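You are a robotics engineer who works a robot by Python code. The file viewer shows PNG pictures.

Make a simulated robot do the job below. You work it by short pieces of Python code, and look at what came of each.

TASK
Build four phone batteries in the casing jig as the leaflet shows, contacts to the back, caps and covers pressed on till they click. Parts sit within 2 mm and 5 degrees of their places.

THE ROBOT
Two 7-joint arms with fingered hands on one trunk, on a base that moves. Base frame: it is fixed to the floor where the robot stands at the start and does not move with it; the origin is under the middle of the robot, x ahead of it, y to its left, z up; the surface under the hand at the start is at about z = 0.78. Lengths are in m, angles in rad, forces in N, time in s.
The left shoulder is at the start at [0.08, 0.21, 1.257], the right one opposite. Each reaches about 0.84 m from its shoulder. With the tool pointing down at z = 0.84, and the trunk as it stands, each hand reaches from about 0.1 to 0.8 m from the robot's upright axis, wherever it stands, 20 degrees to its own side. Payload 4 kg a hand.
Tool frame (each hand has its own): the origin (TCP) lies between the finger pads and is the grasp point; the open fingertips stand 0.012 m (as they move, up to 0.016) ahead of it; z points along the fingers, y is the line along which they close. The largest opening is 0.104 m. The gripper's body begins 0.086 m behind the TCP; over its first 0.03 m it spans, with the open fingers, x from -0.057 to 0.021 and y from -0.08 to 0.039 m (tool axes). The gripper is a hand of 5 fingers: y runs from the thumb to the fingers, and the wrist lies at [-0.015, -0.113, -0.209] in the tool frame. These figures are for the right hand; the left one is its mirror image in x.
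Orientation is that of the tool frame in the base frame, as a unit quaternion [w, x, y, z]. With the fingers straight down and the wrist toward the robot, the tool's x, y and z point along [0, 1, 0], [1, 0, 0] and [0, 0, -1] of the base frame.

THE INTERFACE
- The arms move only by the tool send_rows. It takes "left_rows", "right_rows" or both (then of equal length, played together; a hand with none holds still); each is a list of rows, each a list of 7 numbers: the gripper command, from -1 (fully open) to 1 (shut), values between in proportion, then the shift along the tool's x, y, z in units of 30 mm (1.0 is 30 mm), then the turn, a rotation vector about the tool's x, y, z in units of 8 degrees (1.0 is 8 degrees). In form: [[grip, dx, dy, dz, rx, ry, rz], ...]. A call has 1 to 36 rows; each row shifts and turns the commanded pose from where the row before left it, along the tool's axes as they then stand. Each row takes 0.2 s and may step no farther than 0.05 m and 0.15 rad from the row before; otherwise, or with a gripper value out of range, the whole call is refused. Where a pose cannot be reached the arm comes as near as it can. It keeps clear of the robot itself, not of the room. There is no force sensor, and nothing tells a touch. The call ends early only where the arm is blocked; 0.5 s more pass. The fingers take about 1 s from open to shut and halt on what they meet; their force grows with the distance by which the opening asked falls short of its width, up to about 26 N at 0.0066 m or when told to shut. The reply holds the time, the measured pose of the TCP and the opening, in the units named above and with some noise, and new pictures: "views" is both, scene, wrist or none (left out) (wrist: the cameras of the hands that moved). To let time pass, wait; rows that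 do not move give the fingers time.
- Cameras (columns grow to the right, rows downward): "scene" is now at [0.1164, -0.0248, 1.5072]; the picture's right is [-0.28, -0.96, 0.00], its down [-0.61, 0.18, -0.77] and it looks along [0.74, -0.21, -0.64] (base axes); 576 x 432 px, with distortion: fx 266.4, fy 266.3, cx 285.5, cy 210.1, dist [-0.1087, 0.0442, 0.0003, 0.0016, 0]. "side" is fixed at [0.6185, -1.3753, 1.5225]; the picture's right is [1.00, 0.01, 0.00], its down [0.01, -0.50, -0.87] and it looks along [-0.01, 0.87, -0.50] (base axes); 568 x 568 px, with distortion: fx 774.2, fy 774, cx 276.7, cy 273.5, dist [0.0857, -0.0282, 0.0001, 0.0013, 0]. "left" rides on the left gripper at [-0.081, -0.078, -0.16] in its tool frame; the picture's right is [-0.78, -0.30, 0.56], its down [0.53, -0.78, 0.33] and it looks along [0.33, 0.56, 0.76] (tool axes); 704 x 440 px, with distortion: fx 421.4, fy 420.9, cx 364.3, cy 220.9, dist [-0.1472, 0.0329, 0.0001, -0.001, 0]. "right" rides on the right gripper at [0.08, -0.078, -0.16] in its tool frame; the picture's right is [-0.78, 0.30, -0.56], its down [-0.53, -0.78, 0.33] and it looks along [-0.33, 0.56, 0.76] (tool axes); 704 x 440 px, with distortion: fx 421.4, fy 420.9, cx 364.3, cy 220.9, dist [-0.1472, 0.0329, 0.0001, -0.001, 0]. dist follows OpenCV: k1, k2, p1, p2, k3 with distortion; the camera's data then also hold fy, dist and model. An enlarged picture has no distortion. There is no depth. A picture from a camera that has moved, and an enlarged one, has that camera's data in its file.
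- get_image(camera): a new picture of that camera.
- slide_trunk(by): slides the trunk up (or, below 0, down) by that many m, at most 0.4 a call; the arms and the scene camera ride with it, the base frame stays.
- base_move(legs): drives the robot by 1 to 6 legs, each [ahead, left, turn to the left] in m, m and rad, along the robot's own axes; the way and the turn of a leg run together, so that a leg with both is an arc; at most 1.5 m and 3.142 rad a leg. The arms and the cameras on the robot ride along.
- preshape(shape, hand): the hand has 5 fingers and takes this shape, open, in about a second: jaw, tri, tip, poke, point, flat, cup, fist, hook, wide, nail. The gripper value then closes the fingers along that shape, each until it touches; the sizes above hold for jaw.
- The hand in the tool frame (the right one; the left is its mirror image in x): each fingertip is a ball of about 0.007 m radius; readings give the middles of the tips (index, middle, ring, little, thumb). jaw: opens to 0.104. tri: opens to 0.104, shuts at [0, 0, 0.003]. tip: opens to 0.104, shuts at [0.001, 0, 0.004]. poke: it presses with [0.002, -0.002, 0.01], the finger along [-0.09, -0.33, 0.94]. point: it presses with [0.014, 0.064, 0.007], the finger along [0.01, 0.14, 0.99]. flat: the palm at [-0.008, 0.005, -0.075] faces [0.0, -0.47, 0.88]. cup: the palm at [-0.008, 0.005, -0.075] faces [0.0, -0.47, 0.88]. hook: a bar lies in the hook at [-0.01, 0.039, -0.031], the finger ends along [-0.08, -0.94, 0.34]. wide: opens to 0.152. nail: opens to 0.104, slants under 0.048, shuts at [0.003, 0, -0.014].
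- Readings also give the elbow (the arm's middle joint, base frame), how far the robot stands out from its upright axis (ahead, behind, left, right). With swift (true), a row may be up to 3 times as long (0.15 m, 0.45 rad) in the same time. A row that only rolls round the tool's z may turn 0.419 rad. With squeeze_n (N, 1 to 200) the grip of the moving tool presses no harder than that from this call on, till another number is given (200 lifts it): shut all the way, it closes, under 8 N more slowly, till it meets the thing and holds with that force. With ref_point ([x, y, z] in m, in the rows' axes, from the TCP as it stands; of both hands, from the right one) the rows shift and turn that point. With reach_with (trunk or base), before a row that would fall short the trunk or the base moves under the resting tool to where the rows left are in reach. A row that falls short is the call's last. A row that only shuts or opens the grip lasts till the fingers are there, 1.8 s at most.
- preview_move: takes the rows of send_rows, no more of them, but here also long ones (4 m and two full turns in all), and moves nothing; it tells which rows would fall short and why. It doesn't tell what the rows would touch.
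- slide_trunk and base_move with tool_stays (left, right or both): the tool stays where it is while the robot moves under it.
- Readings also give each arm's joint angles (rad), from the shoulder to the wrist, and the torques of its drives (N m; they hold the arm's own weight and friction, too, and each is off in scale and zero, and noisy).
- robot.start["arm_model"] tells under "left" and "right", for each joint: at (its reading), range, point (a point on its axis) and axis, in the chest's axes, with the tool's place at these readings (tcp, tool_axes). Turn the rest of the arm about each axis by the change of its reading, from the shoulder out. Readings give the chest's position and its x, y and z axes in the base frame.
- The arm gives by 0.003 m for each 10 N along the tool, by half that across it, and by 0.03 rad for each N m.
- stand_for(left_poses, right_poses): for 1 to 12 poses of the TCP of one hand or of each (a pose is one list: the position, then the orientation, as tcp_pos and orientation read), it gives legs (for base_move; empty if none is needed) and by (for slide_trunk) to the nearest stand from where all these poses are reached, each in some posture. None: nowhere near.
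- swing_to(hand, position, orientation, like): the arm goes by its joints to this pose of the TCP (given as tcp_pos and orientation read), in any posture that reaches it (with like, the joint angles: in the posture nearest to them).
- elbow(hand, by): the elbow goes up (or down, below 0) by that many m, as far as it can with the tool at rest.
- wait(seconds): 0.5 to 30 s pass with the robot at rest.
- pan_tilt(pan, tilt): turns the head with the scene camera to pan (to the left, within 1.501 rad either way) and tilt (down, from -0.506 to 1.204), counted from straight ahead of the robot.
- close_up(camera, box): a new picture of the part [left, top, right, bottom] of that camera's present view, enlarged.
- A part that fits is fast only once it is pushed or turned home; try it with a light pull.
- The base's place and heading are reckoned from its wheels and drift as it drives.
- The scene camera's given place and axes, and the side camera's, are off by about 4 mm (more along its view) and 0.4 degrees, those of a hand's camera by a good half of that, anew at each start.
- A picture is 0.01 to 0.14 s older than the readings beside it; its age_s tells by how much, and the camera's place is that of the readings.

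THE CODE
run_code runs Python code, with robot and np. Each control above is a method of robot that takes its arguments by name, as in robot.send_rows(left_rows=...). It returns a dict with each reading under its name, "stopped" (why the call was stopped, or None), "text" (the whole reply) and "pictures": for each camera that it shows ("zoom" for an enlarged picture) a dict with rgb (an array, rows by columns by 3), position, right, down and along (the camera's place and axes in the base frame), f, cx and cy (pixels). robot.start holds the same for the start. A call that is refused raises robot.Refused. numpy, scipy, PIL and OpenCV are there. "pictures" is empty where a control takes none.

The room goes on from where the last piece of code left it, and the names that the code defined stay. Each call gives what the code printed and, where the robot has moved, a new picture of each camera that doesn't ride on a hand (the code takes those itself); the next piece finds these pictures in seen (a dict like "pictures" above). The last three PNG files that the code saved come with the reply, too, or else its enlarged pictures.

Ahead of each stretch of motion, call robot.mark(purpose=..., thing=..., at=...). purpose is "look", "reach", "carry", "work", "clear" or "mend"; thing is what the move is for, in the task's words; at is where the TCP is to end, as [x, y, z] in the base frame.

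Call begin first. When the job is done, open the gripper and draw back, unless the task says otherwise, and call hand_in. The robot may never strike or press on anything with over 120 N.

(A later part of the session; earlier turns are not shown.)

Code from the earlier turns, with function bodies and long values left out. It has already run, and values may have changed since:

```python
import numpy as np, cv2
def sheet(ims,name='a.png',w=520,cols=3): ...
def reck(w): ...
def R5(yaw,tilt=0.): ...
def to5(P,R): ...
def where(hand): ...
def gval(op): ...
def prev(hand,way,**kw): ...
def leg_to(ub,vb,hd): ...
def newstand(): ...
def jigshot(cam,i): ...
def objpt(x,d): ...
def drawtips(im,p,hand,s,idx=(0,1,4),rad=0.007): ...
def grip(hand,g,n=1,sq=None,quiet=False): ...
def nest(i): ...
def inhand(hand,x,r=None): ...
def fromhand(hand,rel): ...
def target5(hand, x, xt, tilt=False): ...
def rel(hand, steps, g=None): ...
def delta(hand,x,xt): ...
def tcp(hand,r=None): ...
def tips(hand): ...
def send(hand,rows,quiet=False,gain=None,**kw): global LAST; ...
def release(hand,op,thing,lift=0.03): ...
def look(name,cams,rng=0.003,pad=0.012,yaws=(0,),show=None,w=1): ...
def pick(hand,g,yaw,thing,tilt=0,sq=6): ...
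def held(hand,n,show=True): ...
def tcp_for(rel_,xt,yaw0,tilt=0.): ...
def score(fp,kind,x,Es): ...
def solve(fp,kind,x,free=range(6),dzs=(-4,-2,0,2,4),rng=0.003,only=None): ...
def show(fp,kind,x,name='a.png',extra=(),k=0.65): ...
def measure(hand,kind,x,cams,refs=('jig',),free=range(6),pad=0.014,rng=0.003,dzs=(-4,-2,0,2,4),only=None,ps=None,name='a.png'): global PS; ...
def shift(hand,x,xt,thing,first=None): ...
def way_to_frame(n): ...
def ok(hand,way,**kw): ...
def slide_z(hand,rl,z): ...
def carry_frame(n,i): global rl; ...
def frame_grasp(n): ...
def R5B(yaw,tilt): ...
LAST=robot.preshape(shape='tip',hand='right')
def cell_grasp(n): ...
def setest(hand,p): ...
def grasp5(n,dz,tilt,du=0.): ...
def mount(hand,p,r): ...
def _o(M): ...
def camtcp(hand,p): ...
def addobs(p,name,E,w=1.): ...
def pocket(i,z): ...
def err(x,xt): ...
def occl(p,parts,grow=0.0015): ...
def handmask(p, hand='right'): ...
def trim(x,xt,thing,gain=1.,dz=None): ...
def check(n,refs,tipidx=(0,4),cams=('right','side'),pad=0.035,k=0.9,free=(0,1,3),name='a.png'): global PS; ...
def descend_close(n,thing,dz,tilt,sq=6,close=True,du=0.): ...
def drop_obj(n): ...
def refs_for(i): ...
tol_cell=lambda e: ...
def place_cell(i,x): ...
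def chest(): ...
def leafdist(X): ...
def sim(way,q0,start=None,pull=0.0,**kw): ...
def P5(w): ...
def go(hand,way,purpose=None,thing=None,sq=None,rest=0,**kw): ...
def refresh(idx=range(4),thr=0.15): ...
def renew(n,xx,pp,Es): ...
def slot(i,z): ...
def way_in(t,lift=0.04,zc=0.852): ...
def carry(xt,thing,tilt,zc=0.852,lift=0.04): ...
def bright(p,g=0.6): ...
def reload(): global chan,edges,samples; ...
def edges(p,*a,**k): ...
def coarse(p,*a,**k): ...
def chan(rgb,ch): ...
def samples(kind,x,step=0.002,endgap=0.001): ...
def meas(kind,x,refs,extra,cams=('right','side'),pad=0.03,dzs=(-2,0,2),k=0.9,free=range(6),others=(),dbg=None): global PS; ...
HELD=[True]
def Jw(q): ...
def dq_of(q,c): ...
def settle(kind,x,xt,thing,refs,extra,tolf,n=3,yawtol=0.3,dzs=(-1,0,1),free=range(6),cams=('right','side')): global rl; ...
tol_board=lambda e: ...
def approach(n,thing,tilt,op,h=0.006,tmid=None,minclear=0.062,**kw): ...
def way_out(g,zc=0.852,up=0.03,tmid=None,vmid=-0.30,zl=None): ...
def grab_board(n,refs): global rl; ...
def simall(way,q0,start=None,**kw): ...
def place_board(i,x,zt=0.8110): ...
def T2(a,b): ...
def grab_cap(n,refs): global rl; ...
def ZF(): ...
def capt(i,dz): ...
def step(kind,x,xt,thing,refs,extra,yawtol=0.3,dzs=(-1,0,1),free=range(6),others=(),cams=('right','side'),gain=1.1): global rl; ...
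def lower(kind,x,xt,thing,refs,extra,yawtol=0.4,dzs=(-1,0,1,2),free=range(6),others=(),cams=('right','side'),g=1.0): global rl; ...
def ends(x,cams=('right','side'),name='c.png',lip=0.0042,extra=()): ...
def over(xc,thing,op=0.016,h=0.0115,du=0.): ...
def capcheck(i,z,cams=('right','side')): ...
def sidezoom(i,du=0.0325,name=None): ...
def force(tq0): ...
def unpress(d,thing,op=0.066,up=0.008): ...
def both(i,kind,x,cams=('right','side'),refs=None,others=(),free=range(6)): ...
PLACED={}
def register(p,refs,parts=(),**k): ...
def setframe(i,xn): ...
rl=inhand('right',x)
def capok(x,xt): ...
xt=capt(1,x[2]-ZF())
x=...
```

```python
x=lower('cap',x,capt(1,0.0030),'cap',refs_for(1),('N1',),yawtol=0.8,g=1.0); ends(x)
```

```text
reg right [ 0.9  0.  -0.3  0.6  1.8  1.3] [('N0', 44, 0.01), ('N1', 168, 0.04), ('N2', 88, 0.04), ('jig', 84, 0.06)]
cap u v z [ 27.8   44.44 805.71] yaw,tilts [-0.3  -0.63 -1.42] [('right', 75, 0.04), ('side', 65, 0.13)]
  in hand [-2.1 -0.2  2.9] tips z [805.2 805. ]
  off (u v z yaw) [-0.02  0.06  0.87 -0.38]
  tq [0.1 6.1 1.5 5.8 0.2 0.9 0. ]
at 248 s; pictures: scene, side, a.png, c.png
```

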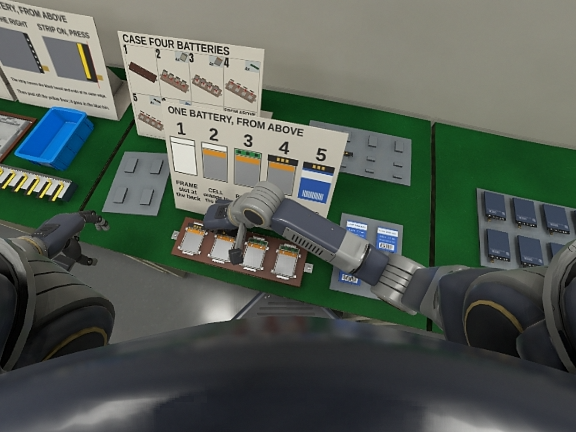

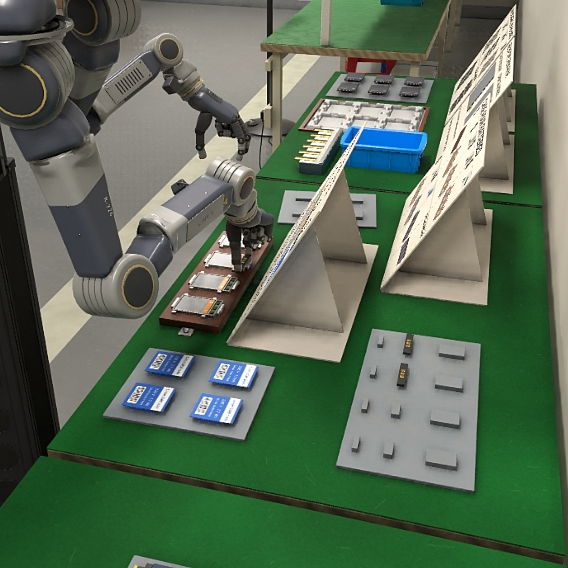

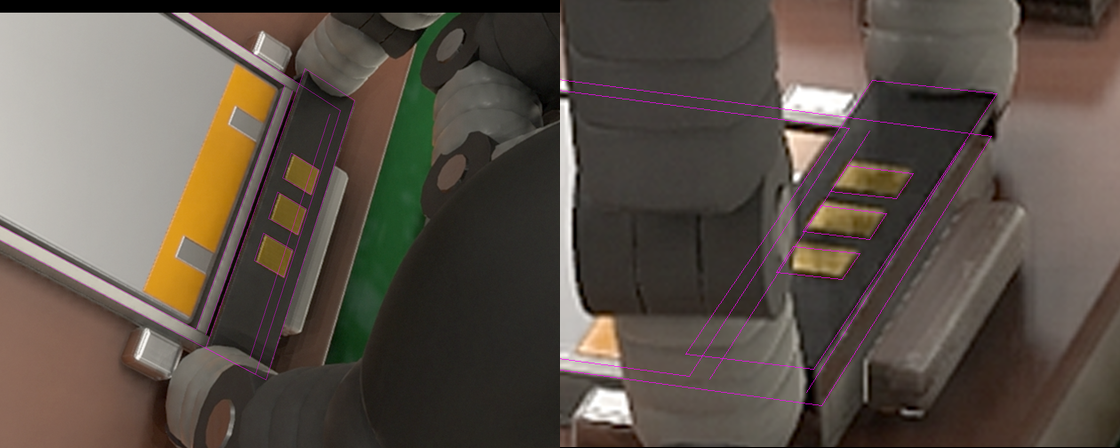

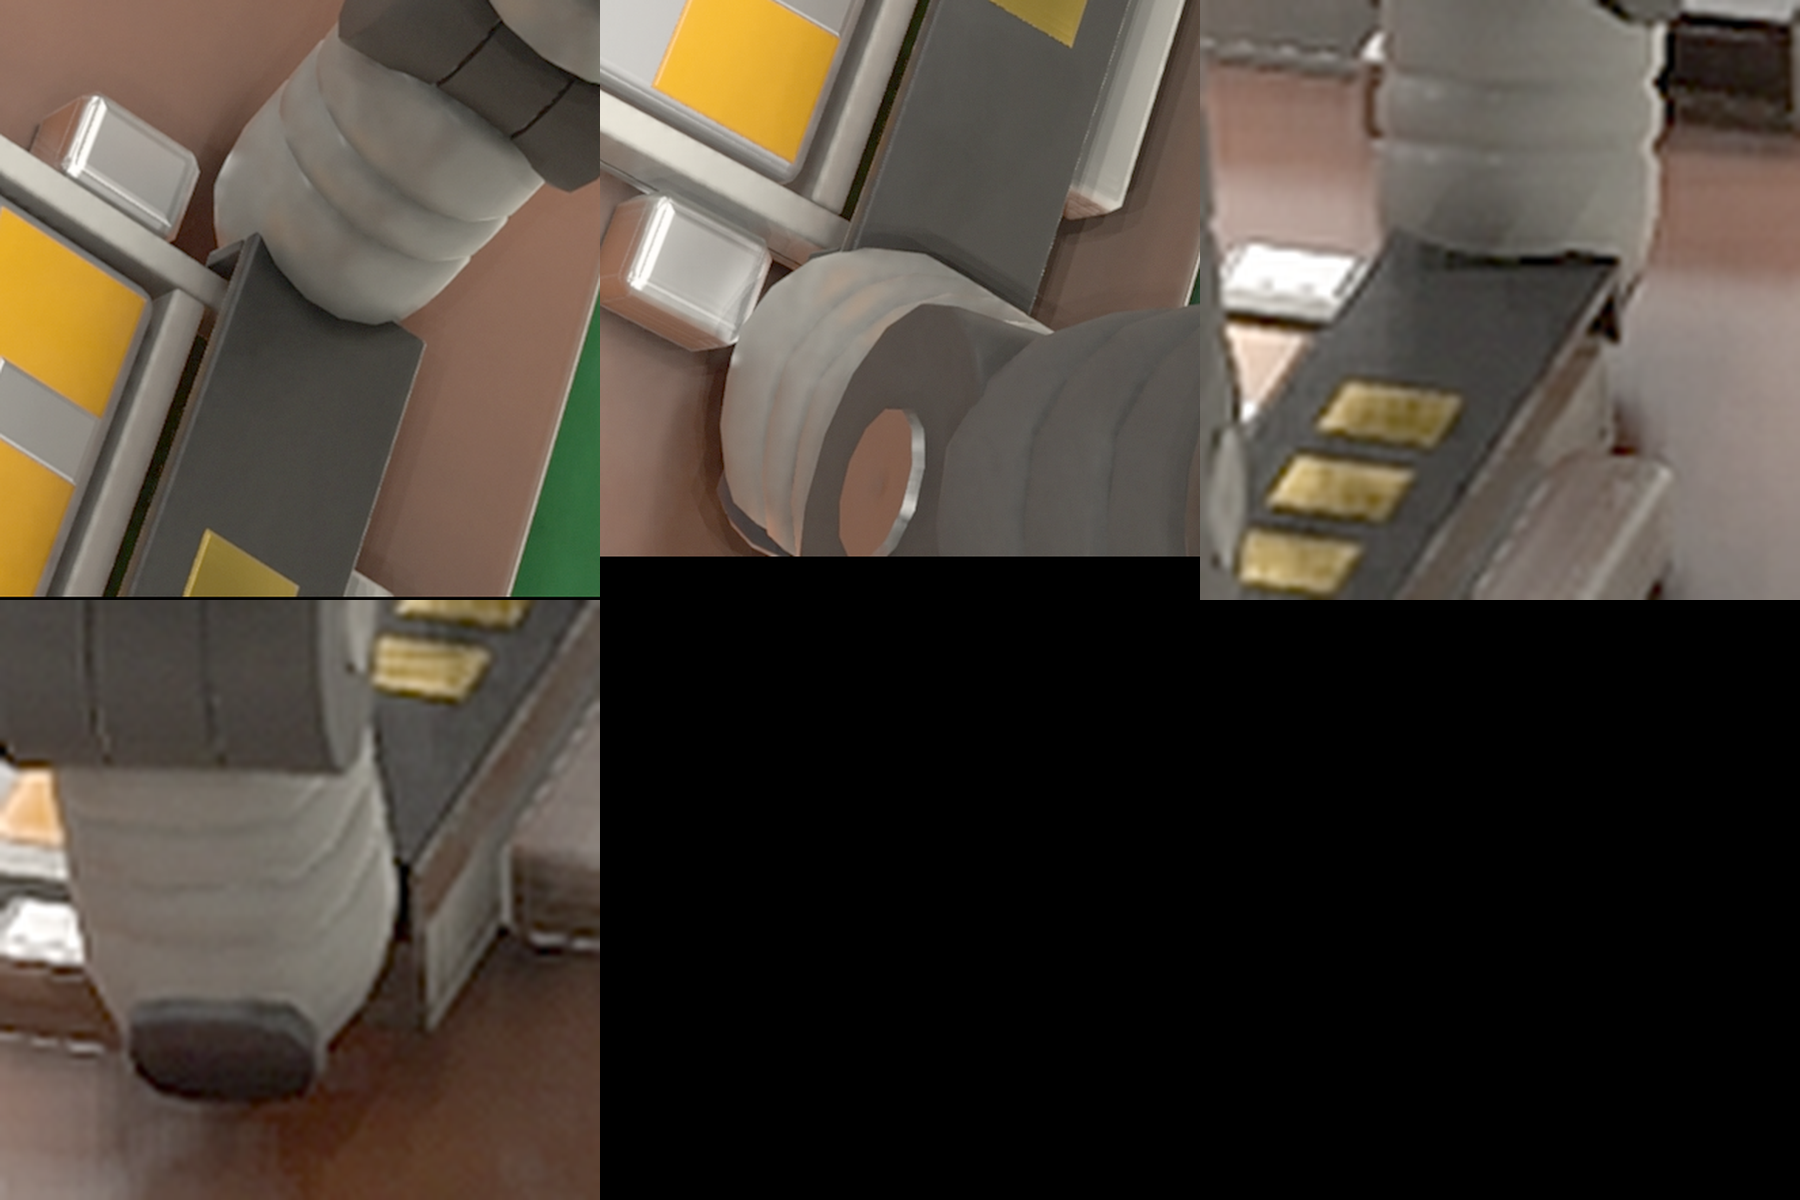

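```python
def press_cap(i,xc,depth=0.011):
    t=tips('right')[[0,4]].mean(0); tg=objpt(xc[:4],[0,0.0005,0.0115]); d=tg-t; g=gval(0.016)
    rows=rel('right',[(0,0,d[2]*0.75),(d[0]*.5,d[1]*.5,d[2]*0.25)])+rel('right',[(d[0]*.5,d[1]*.5,0)],g=g)+rel('right',[(0,0,0)],g=g)
    robot.mark(purpose='reach',thing='cap',at=reck(to5(*tcp('right'))[:3]+d)); send('right',rows,quiet=True)
    x=capcheck(i,xc[2]-ZF()); t=tips('right')[[0,4]].mean(0); d=objpt(xc[:4],[0,0,0.0072])-t; assert np.abs(d[:2]).max()<0.003
    tq0=np.array(LAST['right_joint torques']); D=-d[2]+depth; im0=sidezoom(i)
    robot.mark(purpose='work',thing='cap',at=reck(to5(*tcp('right'))[:3]+d-[0,0,0.002]))
    send('right',rel('right',[(d[0]*.5,d[1]*.5,d[2]*.8)]+[(0,0,-(D+d[2]*.8)/4)]*4+[(0,0,0)]),quiet=True); F=force(tq0); print('  force',F); im1=sidezoom(i)
    unpress(D,'cap')
    xn,y,_,_=both(i,'cap',np.r_[capt(i,0.0014),0,0]); setframe(i,xn); PLACED['cap%d'%i]=('cap',y); sheet([im0,im1,sidezoom(i)],'c.png',w=500)
    return y
def drop_cap(i):
    release('right',0.063,'cap',lift=0.0); HELD[0]=False
    x=meas('cap',capt(i,0.0024),refs_for(i),('N%d'%i,),dzs=(-1,0,1,2)); err(x,capt(i,0.0)); e=(x[:3]-capt(i,0)[:3])*1000
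    return x,(abs(e[0])<1.0 and abs(e[1])<0.7 and 1.9<e[2]<3.1 and abs(np.degrees(x[4]))<1.3)
x,good=drop_cap(1)
if good: y=press_cap(1,x)
```

```text
right 1 rows t=249.2 [ 25.79  44.42 808.7   89.77   0.09   0.06] dev [ 0.2 -0.5  0.2] [0.1 0.  0.1] open 0.0633 elb [-0.03 -0.36  0.97] q [-0.11  0.31 -0.95  1.5   0.44 -1.06 -0.31]
  reg right [ 1.2 -0.5 -0.4 -1.9 -0.2  0.1] [('N0', 46, 0.04), ('N1', 167, 0.07), ('N2', 89, 0.04), ('jig', 88, 0.09)]
cap u v z [ 27.77  44.2  804.1 ] yaw,tilts [ 0.08  0.08 -0.42] [('right', 78, 0.06), ('side', 69, 0.12)]
  in hand [-2.3 -0.3  4.5] tips z [804.5 806. ]
  off (u v z yaw) [-0.06 -0.18  2.26 -0.01]
  reg right [-0.2  1.1 -0.6 -2.4 -1.8 -0.8] [('N0', 43, 0.03), ('N1', 165, 0.07), ('N2', 96, 0.04), ('jig', 101, 0.07)]
cap u v z [ 27.81  44.17 803.97] yaw,tilts [-0.09 -0.12 -1.01] [('right', 67, 0.03), ('side', 48, 0.11)]
  in hand [ 0.3 -1.  14.8] tips z [815.2 815.3]
  off (u v z yaw) [-0.01 -0.21  2.13 -0.18]
  tips in cap frame [[0.9, 18.2, 11.2], [0.1, -19.8, 11.3]] tq [0.  6.3 1.5 5.7 0.2 0.8 0. ]
  force [  1.    4.7 -18.5]
right 3 rows t=253.5 [ 27.54  46.19 829.44  89.78   0.07   0.25] dev [-1.2 -0.3 -3.7] [ 0.3 -0.   0.1] open 0.0671 elb [-0.02 -0.35  0.97] q [-0.13  0.34 -0.94  1.54  0.44 -1.12 -0.27]
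  reg right [-0.1 -0.8 -0.2 -0.9 -1.5 -0.2] [('N0', 158, 0.04), ('N2', 107, 0.04), ('jig', 147, 0.05)]
N1 shift [0.19 0.34 0.  ] -0.02 (375, 0.053)
cap in frame [32.51  0.18  1.17] [0.77 0.24 1.05] [73, 72]
at 254 s; pictures: scene, side, a.png, c.png
```

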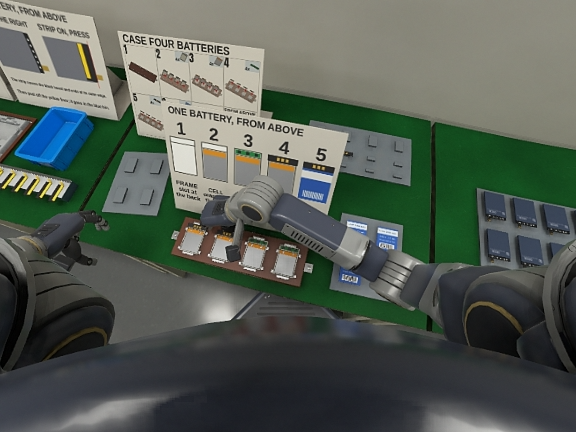

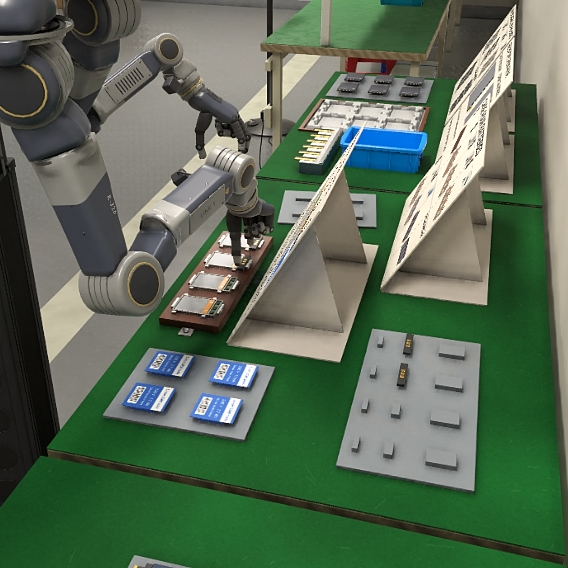

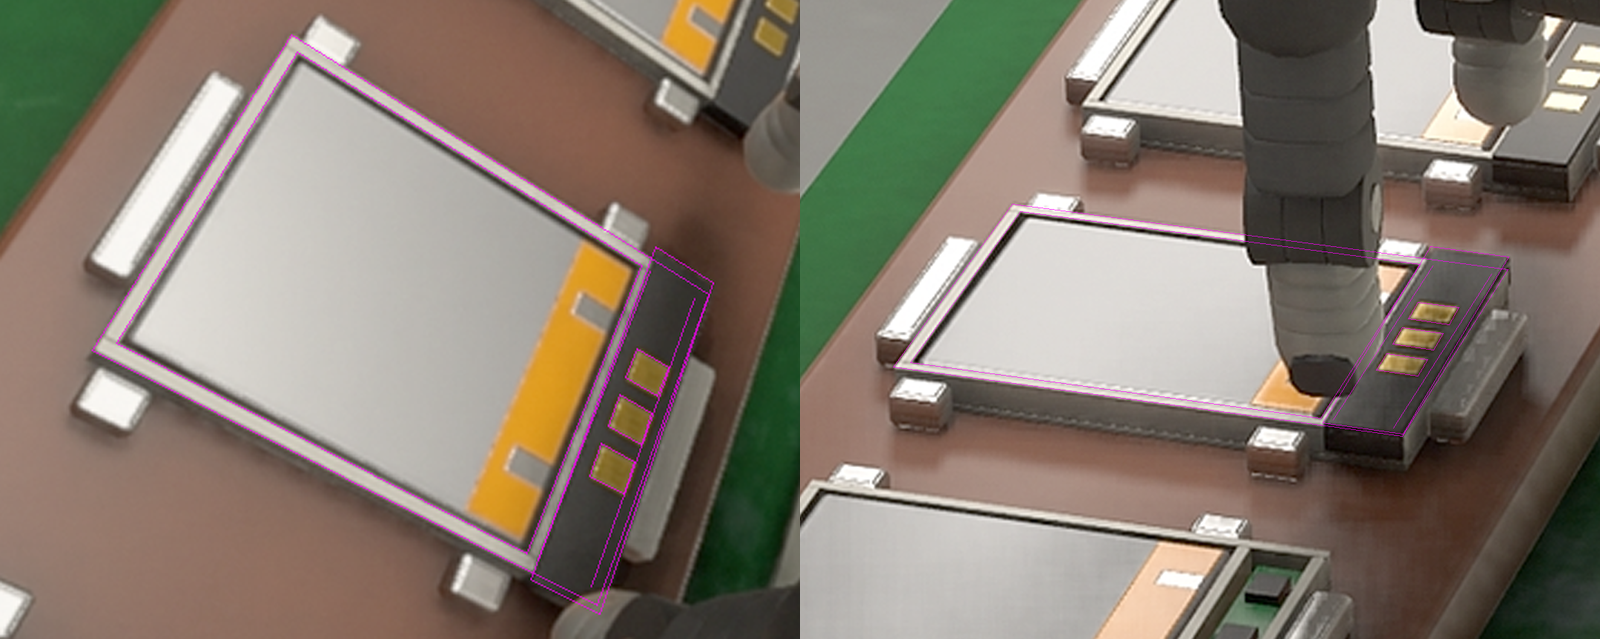

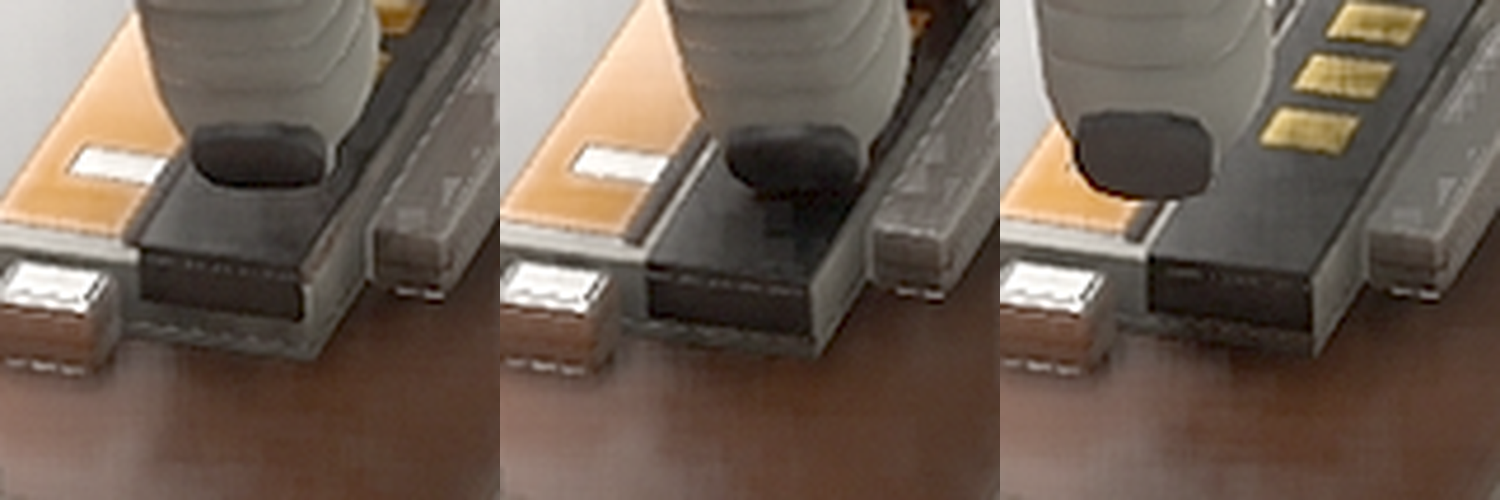

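```python
def grab_cap(n,refs):
    global rl
    descend_close(n,'cap',-0.0011,0,sq=6)
    if LAST['right_gripper_width']>0.0535: send('right',[[1.,0,0,0,0,0,0]])
    x=check(n,refs,cams=('right',),free=(0,1,3),name='b.png'); x[4:]=0; rl=inhand('right',x); print(rl[1]*1000,LAST['right_gripper_width']); HELD[0]=True
    assert 0.047<LAST['right_gripper_width']<0.054 and 0.0004<rl[1][2]<0.0042
approach('K2','cap',0,0.066,up=0.015); check('K2',('K2','K1'))
```

```text
sim (array([ 0.22,  0.81, -0.15,  0.63,  0.77, -1.4 , -1.58]), array([ 0.09, -0.37,  1.04]), np.float64(0.143))
right 25 rows t=258.7 [ 366.76 -218.02  803.17   90.76   -0.03   -0.  ] dev [-0.2  0.1 -1.9] [-0.  -0.1  0.2] open 0.0671 elb [ 0.08 -0.36  1.03] q [ 0.19  0.79 -0.06  0.66  0.7  -1.42 -1.59]
  reg right [ 0.   0.6  0.3 -1.   0.1  0.4] [('K2', 68, 0.06), ('K1', 57, 0.03)]
K2 moved [ 0. -0.  0.] [1.03 0.   0.  ] [65, 18]
  tips in part frame [[0.7, 41.1, 3.3], [-0.1, -39.1, 5.0]] [ 366.6  -217.47  802.75   90.76   -0.07   -0.06]
at 259 s; pictures: scene, side, a.png
```

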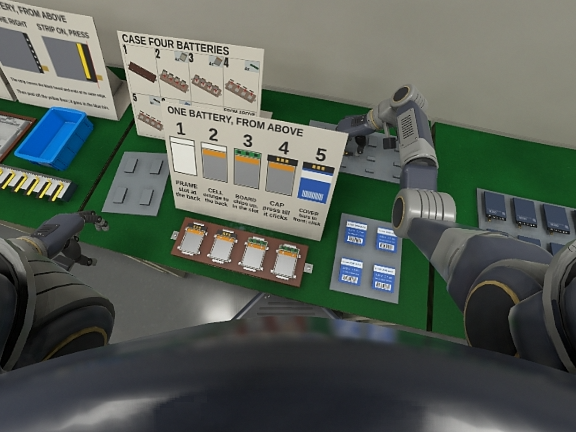

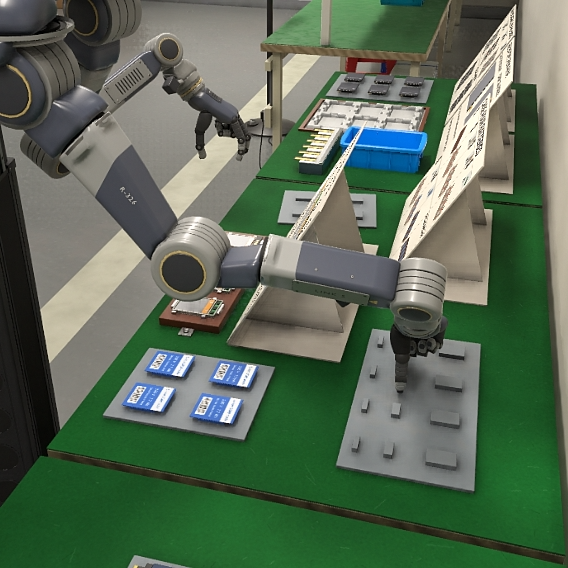

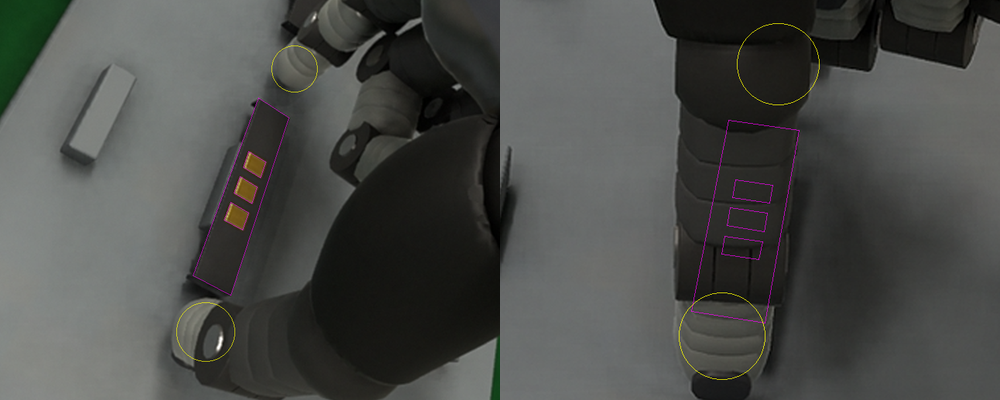

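```python
grab_cap('K2',('K2','K1'))
carry(capt(2,0.0125),'cap',0); x=meas('cap',fromhand('right',rl),refs_for(2),('N2',),dzs=(-2,-1,0,1,2)); rl=inhand('right',x); err(x,capt(2,0.0125))
```

```text
right 5 rows t=261.8 [ 366.53 -218.08  797.37   90.72   -0.08   -0.05] dev [-0.9  0.  -0.1] [ 0.  -0.   0.1] open 0.05 elb [ 0.09 -0.36  1.03] q [ 0.19  0.79 -0.06  0.64  0.7  -1.41 -1.6 ]
  reg right [ 0.7  0.9 -1.3  0.4  0.6 -1.2] [('K2', 54, 0.11), ('K1', 63, 0.03)]
K2 moved [-0.1  0.1  0. ] [1.01 0.   0.  ] [66]
  tips in part frame [[0.0, 31.5, -0.1], [-0.2, -34.0, 0.9]] [ 366.56 -219.24  798.7    90.75   -0.12   -0.11]
[0.0577 0.0137 3.6809] 0.05
sim (array([ 0.18, -0.03, -0.84,  1.76,  0.38, -1.23, -0.71]), array([-0.14, -0.38,  0.96]), np.float64(0.14))
right 23 rows t=266.7 [ 29.09 -41.68 816.12  89.98  -0.04   0.06] dev [ 1.4 -0.6 -2.7] [ 0.2 -0.1 -0.4] open 0.05 elb [-0.13 -0.38  0.96] q [ 0.14 -0.03 -0.82  1.76  0.38 -1.23 -0.7 ]
  reg right [-0.1  0.5  0.1 -0.   0.3 -0.6] [('N1', 48, 0.02), ('N2', 214, 0.05), ('N3', 97, 0.02), ('jig', 85, 0.06)]
cap u v z [ 28.42 -41.36 813.57] yaw,tilts [ 0.58 -0.2  -2.39] [('right', 73, 0.07), ('side', 58, 0.15)]
  in hand [ 0.3 -0.3  3.2] tips z [812.9 814.1]
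  off (u v z yaw) [ 0.35 -0.12 -0.77  0.46]
at 267 s; pictures: scene, side, b.png, a.png
```

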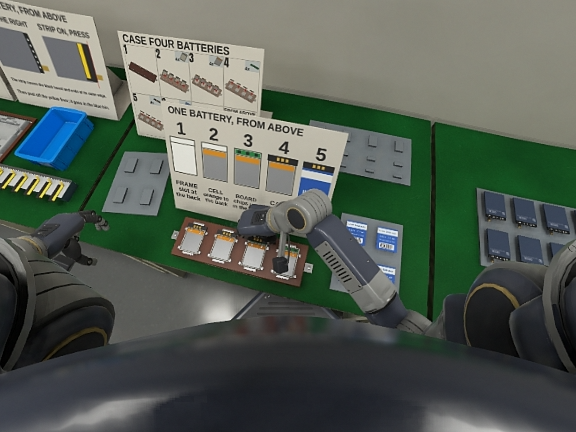

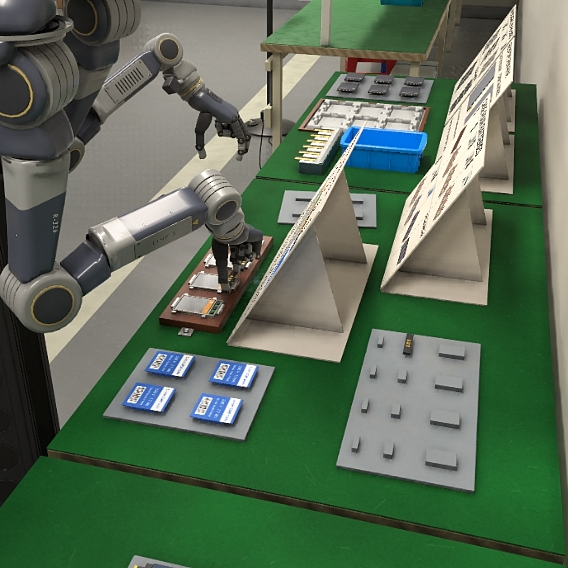

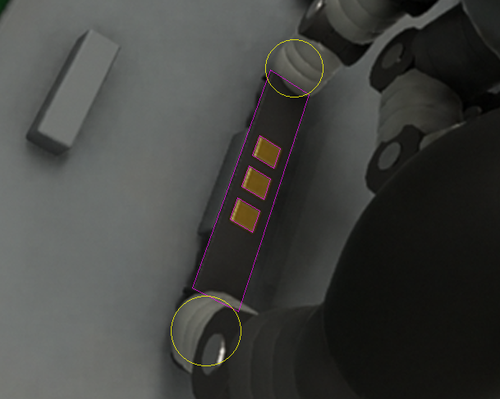

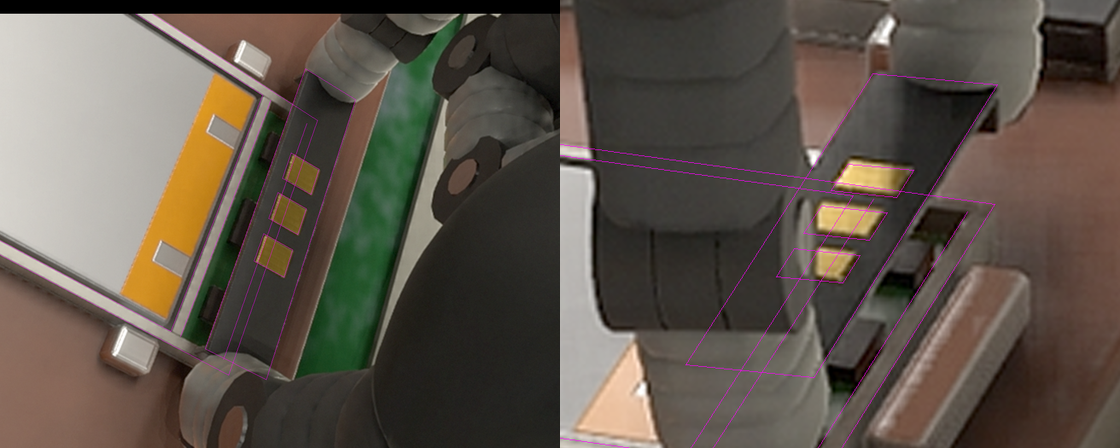

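```python
def seat_cap(i,x):
    R=refs_for(i); N=('N%d'%i,); xt=capt(i,0.0055); x=step('cap',x,xt,'cap',R,N,yawtol=0.7)
    if not capok(x,xt): return x,False
    x=lower('cap',x,capt(i,0.0030),'cap',R,N,yawtol=0.8,g=0.9); ends(x); return x,True
x,good=seat_cap(2,x); print(good)
```

```text
reg right [-2.   0.2 -0.2  0.8 -0.9  0.7] [('N1', 43, 0.02), ('N2', 164, 0.04), ('N3', 97, 0.02), ('jig', 106, 0.07)]
cap u v z [ 27.33 -41.05 807.29] yaw,tilts [ 0.82  0.24 -2.02] [('right', 70, 0.06), ('side', 58, 0.15)]
  in hand [ 0.2 -0.2  3.4] tips z [806.8 808. ]
  off (u v z yaw) [-0.75  0.19 -0.06  0.7 ]
  tq [-0.2  2.2 -0.2  5.7  0.5  0.7 -0. ]
  reg right [ 0.5  1.5  0.   0.8  1.5 -0.9] [('N1', 42, 0.01), ('N2', 169, 0.05), ('N3', 93, 0.02), ('jig', 95, 0.37)]
cap u v z [ 27.53 -41.46 805.23] yaw,tilts [-0.85 -1.1  -2.87] [('right', 75, 0.06), ('side', 59, 0.1)]
  in hand [ 1.2 -0.4  2.6] tips z [804.  805.1]
  off (u v z yaw) [-0.54 -0.21  0.38 -0.96]
  tq [ 0.3  2.8  0.   5.6  0.5  0.6 -0. ]
True
at 269 s; pictures: scene, side, a.png, c.png
```

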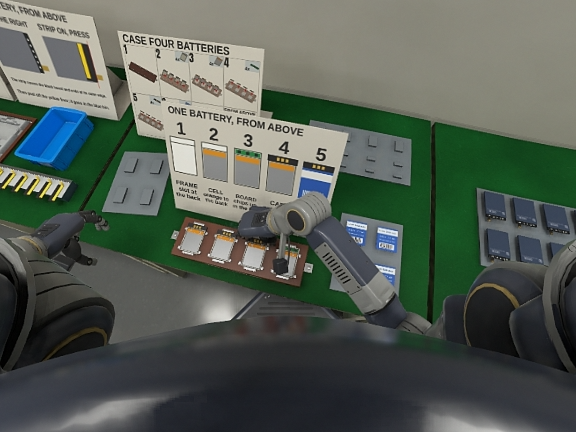

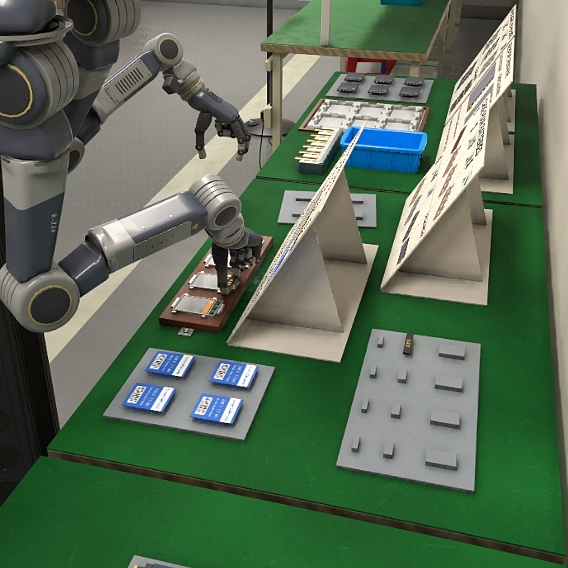

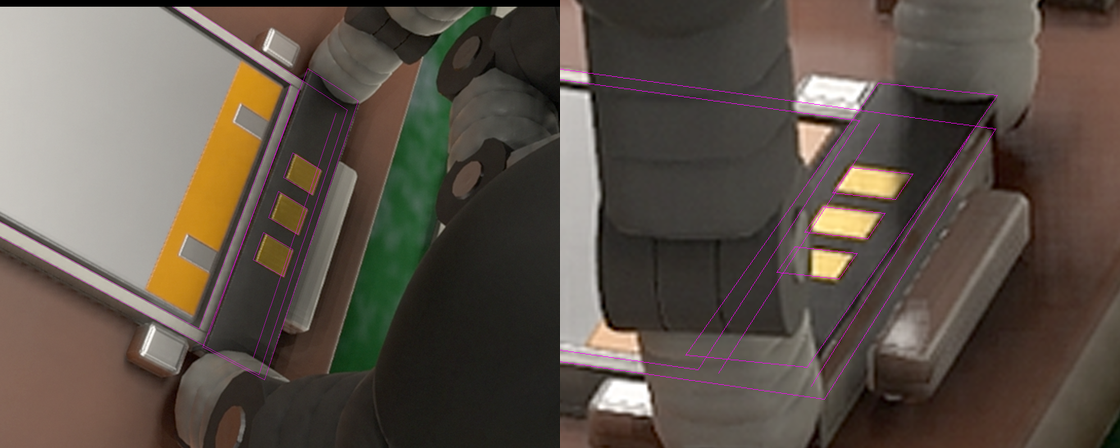

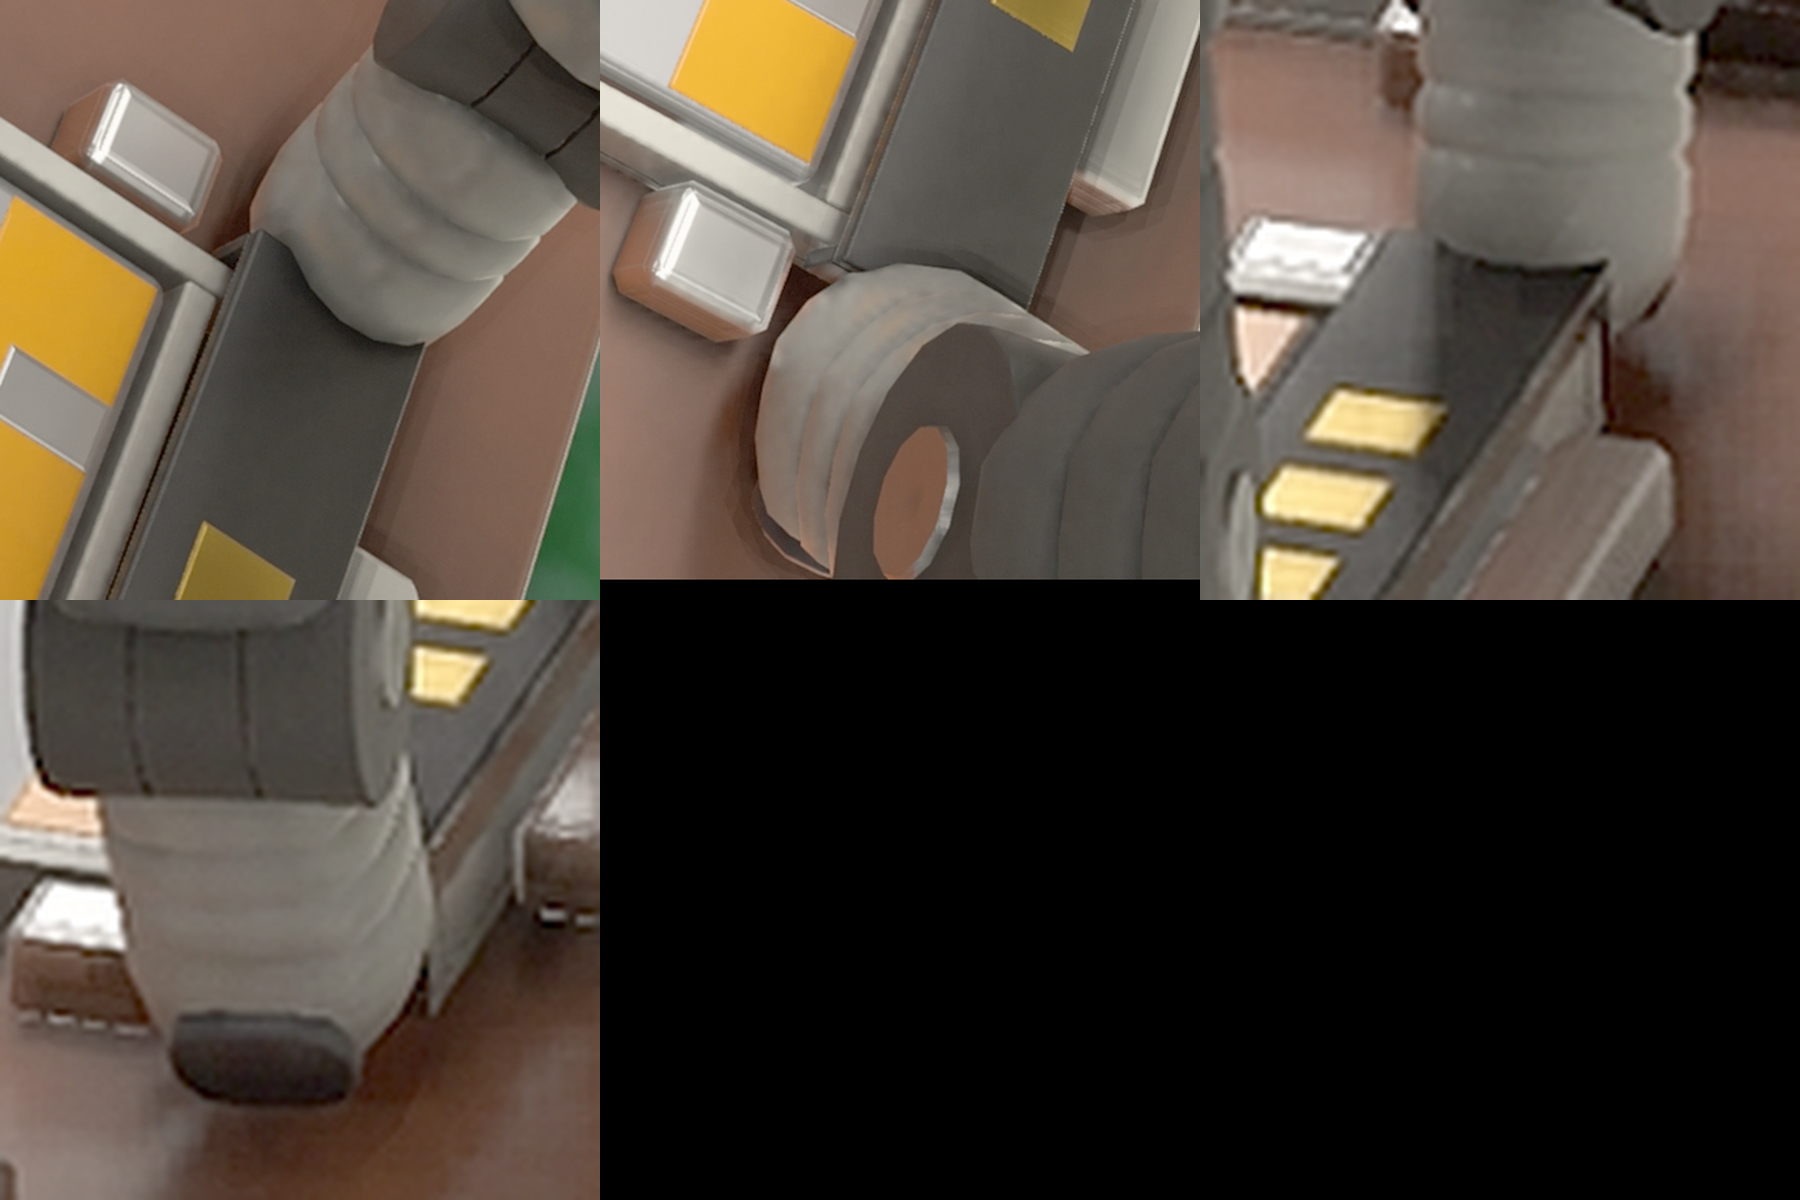

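```python
def drop_cap(i):
    release('right',0.063,'cap',lift=0.0); HELD[0]=False
    xn,x,_,_=both(i,'cap',np.r_[capt(i,0.0024),0,0]); setframe(i,xn); err(x,capt(i,0.0)); e=(x[:3]-capt(i,0)[:3])*1000
    return x,(abs(e[0])<0.9 and abs(e[1])<0.7 and 1.8<e[2]<3.1 and abs(np.degrees(x[4]))<1.3)
x,good=drop_cap(2)
if good: y=press_cap(2,x)
```

```text
right 1 rows t=270.0 [ 28.78 -41.01 807.53  90.11  -0.08   0.09] dev [ 0.1  0.2 -0.7] [ 0.2  0.1 -0.1] open 0.063 elb [-0.13 -0.38  0.95] q [ 0.14 -0.04 -0.81  1.74  0.38 -1.2  -0.72]
  reg right [ 1.   0.8 -0.1 -2.  -1.8 -1.7] [('N1', 163, 0.06), ('N3', 111, 0.03), ('jig', 176, 0.1)]
N2 shift [-0.4   0.15  0.  ] -0.32 (379, 0.051)
cap in frame [32.58 -0.05  2.44] [-0.34 -0.08 -2.75] [76, 64]
  off (u v z yaw) [ 0.07 -0.05  2.44 -0.34]
  reg right [ 0.3 -0.1  0.8 -0.  -0.7 -0.3] [('N1', 41, 0.01), ('N2', 165, 0.04), ('N3', 99, 0.02), ('jig', 96, 0.09)]
cap u v z [ 27.93 -41.19 803.82] yaw,tilts [-0.79 -0.86 -1.9 ] [('right', 64, 0.08), ('side', 47, 0.07)]
  in hand [ 0.1 -0.4 15.3] tips z [814.9 816.7]
  off (u v z yaw) [ 0.26  0.09  1.98 -0.59]
  tips in cap frame [[-1.1, 14.8, 11.1], [-0.1, -16.1, 12.9]] tq [ 0.1  2.9 -0.2  5.9  0.5  0.6  0. ]
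  force [  1.2   1.3 -24.9]
right 3 rows t=275.5 [ 27.38 -39.83 829.88  90.11  -0.15   0.01] dev [-0.7  0.4 -4.6] [ 0.3  0.  -0.1] open 0.0636 elb [-0.13 -0.39  0.96] q [ 0.12 -0.02 -0.82  1.78  0.38 -1.26 -0.67]
  reg right [ 0.7 -0.9  0.1 -1.7 -0.6  0.4] [('N1', 160, 0.06), ('N3', 114, 0.02), ('jig', 173, 0.08)]
N2 shift [0.35 0.25 0.  ] -0.01 (372, 0.055)
cap in frame [32.52  0.11  1.26] [-0.14  0.27  0.87] [74, 68]
at 276 s; pictures: scene, side, a.png, c.png
```

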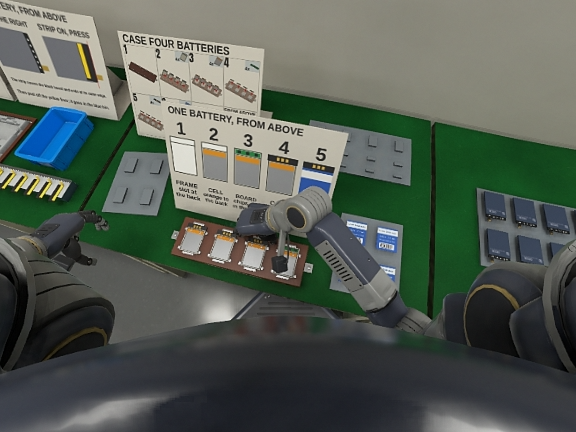

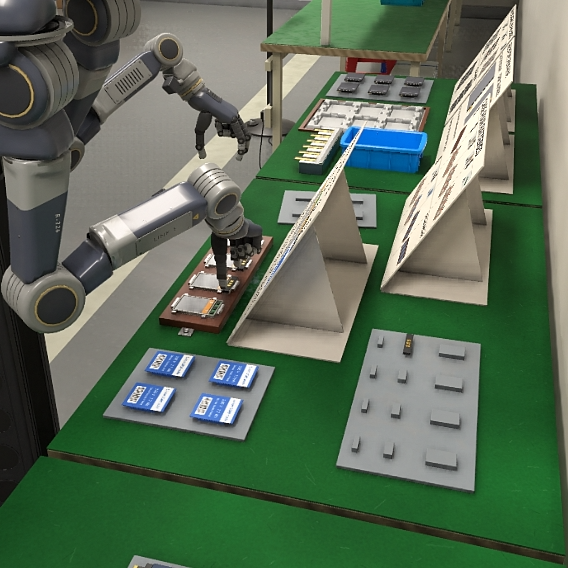

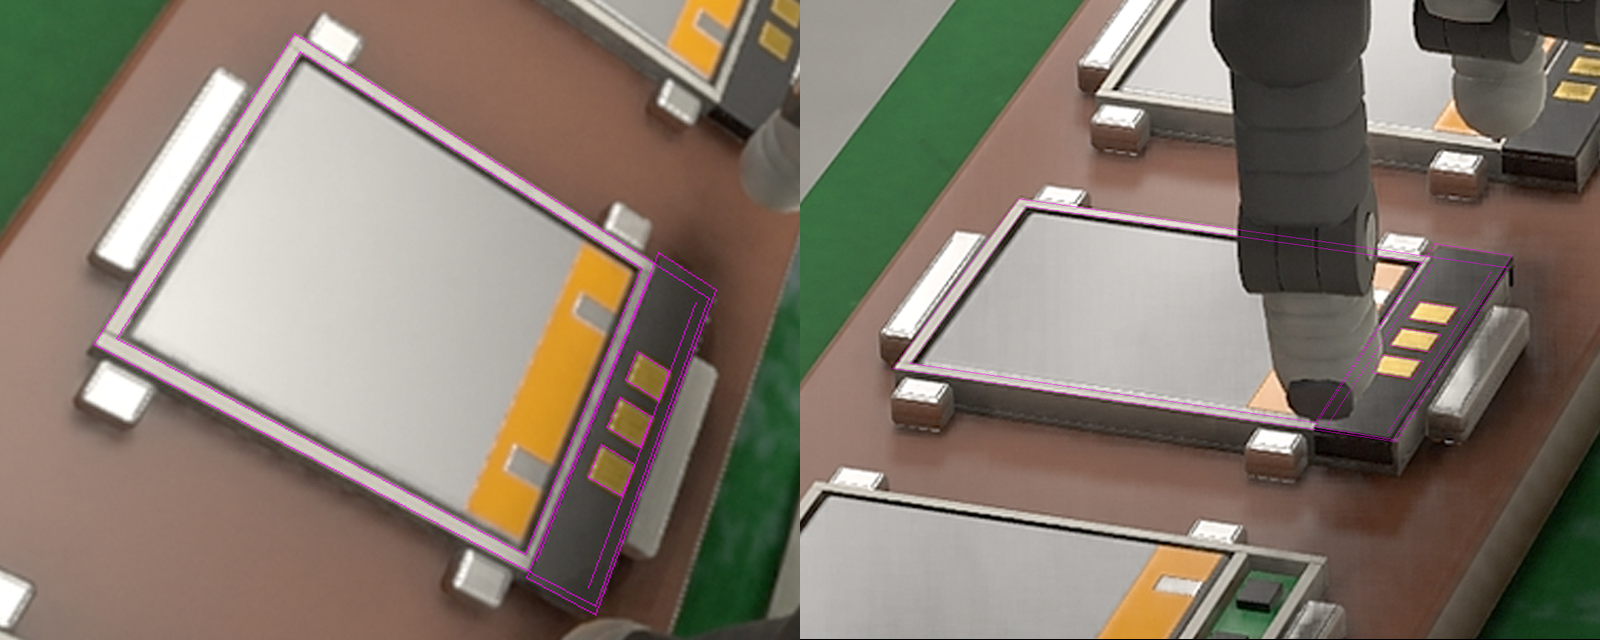

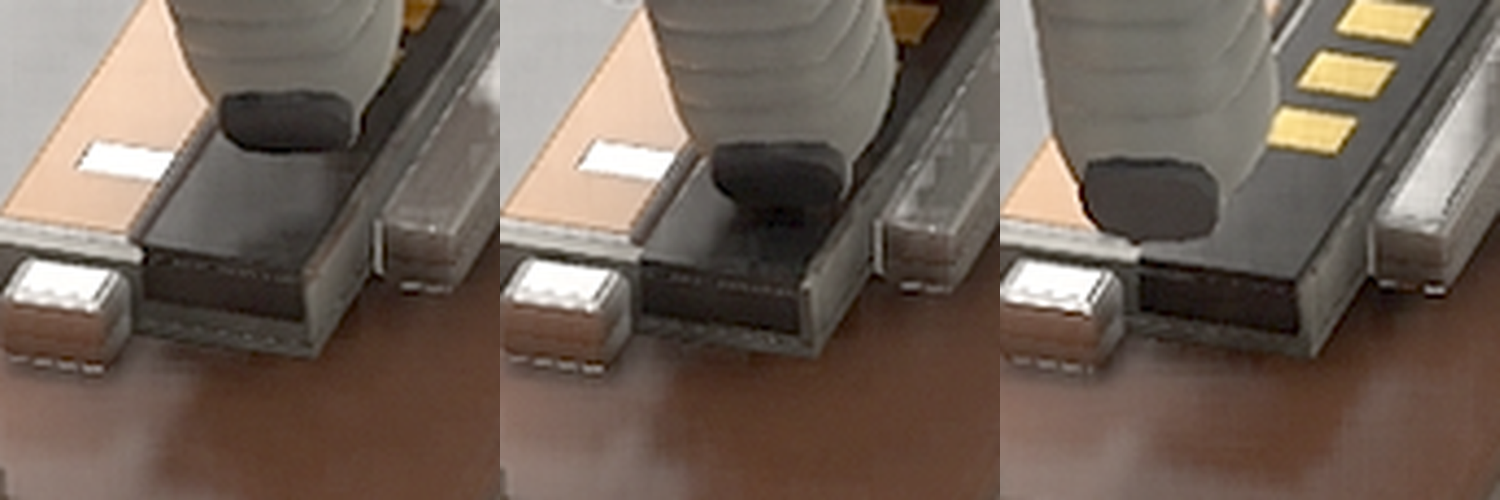

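```python
g=grasp5('K1',0.006,0); way=way_out(g,zl=0.825,up=0.015)
o,q=simall(way,LAST['right_joint angles'],rad=0.04,slow=0.25,acc=0.3); print(o[-7:].round(3)); print(q.round(2)); print(ok('right',way,rad=0.04,slow=0.25,acc=0.3))
```

```text
[[ 0.359 -0.286  0.829  0.186  0.175  0.279 -0.364  0.989  0.374 -0.4    1.039  0.074 -0.387  1.028]
 [ 0.362 -0.245  0.828  0.158  0.141  0.283 -0.323  0.988  0.378 -0.358  1.037  0.078 -0.371  1.03 ]
 [ 0.364 -0.203  0.827  0.129  0.111  0.284 -0.282  0.987  0.38  -0.317  1.036  0.081 -0.355  1.034]
 [ 0.365 -0.167  0.826  0.103  0.092  0.286 -0.246  0.986  0.381 -0.28   1.035  0.086 -0.34   1.039]
 [ 0.365 -0.141  0.822  0.085  0.087  0.287 -0.22   0.982  0.382 -0.254  1.031  0.091 -0.328  1.046]
 [ 0.366 -0.133  0.81   0.08   0.092  0.287 -0.212  0.97   0.382 -0.246  1.019  0.093 -0.323  1.049]
 [ 0.366 -0.133  0.805  0.08   0.095  0.287 -0.212  0.965  0.382 -0.246  1.014  0.094 -0.323  1.05 ]]
[ 0.02  0.87 -0.08  0.51  0.72 -1.28 -1.49]
(22, 'every row is in reach')
at 276 s; pictures: scene, side
```

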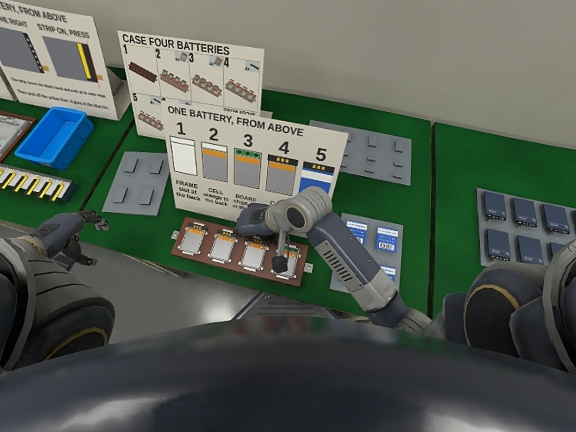

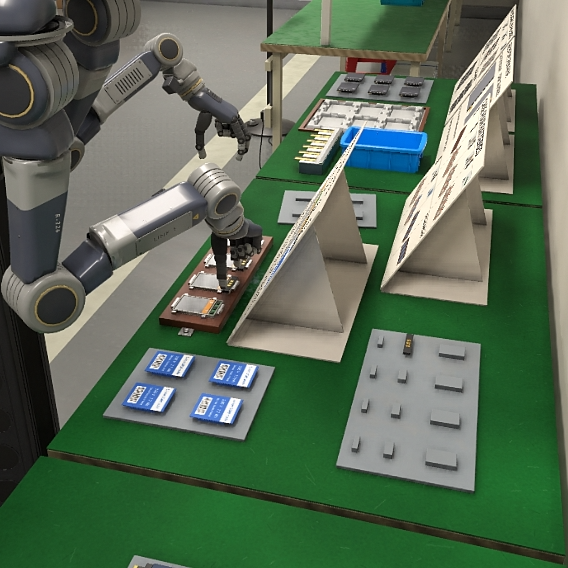

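```python
approach('K1','cap',0,0.066,zl=0.825,up=0.015,minclear=0.07); check('K1',('K1',))
```

```text
sim (array([ 0.02,  0.87, -0.08,  0.51,  0.72, -1.28, -1.49]), array([ 0.09, -0.32,  1.05]), np.float64(0.08))
right 24 rows t=280.4 [ 366.11 -132.76  802.33   90.85    0.09    0.15] dev [ 0.7  0.4 -3.1] [0.5 0.3 0. ] open 0.0656 elb [ 0.1  -0.33  1.05] q [ 0.02  0.86 -0.1   0.54  0.72 -1.28 -1.47]
  reg right [-0.2 -0.1 -0.4  0.1  0.6  1.1] [('K1', 78, 0.07)]
K1 moved [-0. -0.  0.] [1.26 0.   0.  ] [76, 4]
  tips in part frame [[0.7, 42.3, 1.4], [-0.5, -39.2, 3.2]] [ 365.63 -132.55  800.68   90.76    0.23    0.22]
at 280 s; pictures: scene, side, a.png
```

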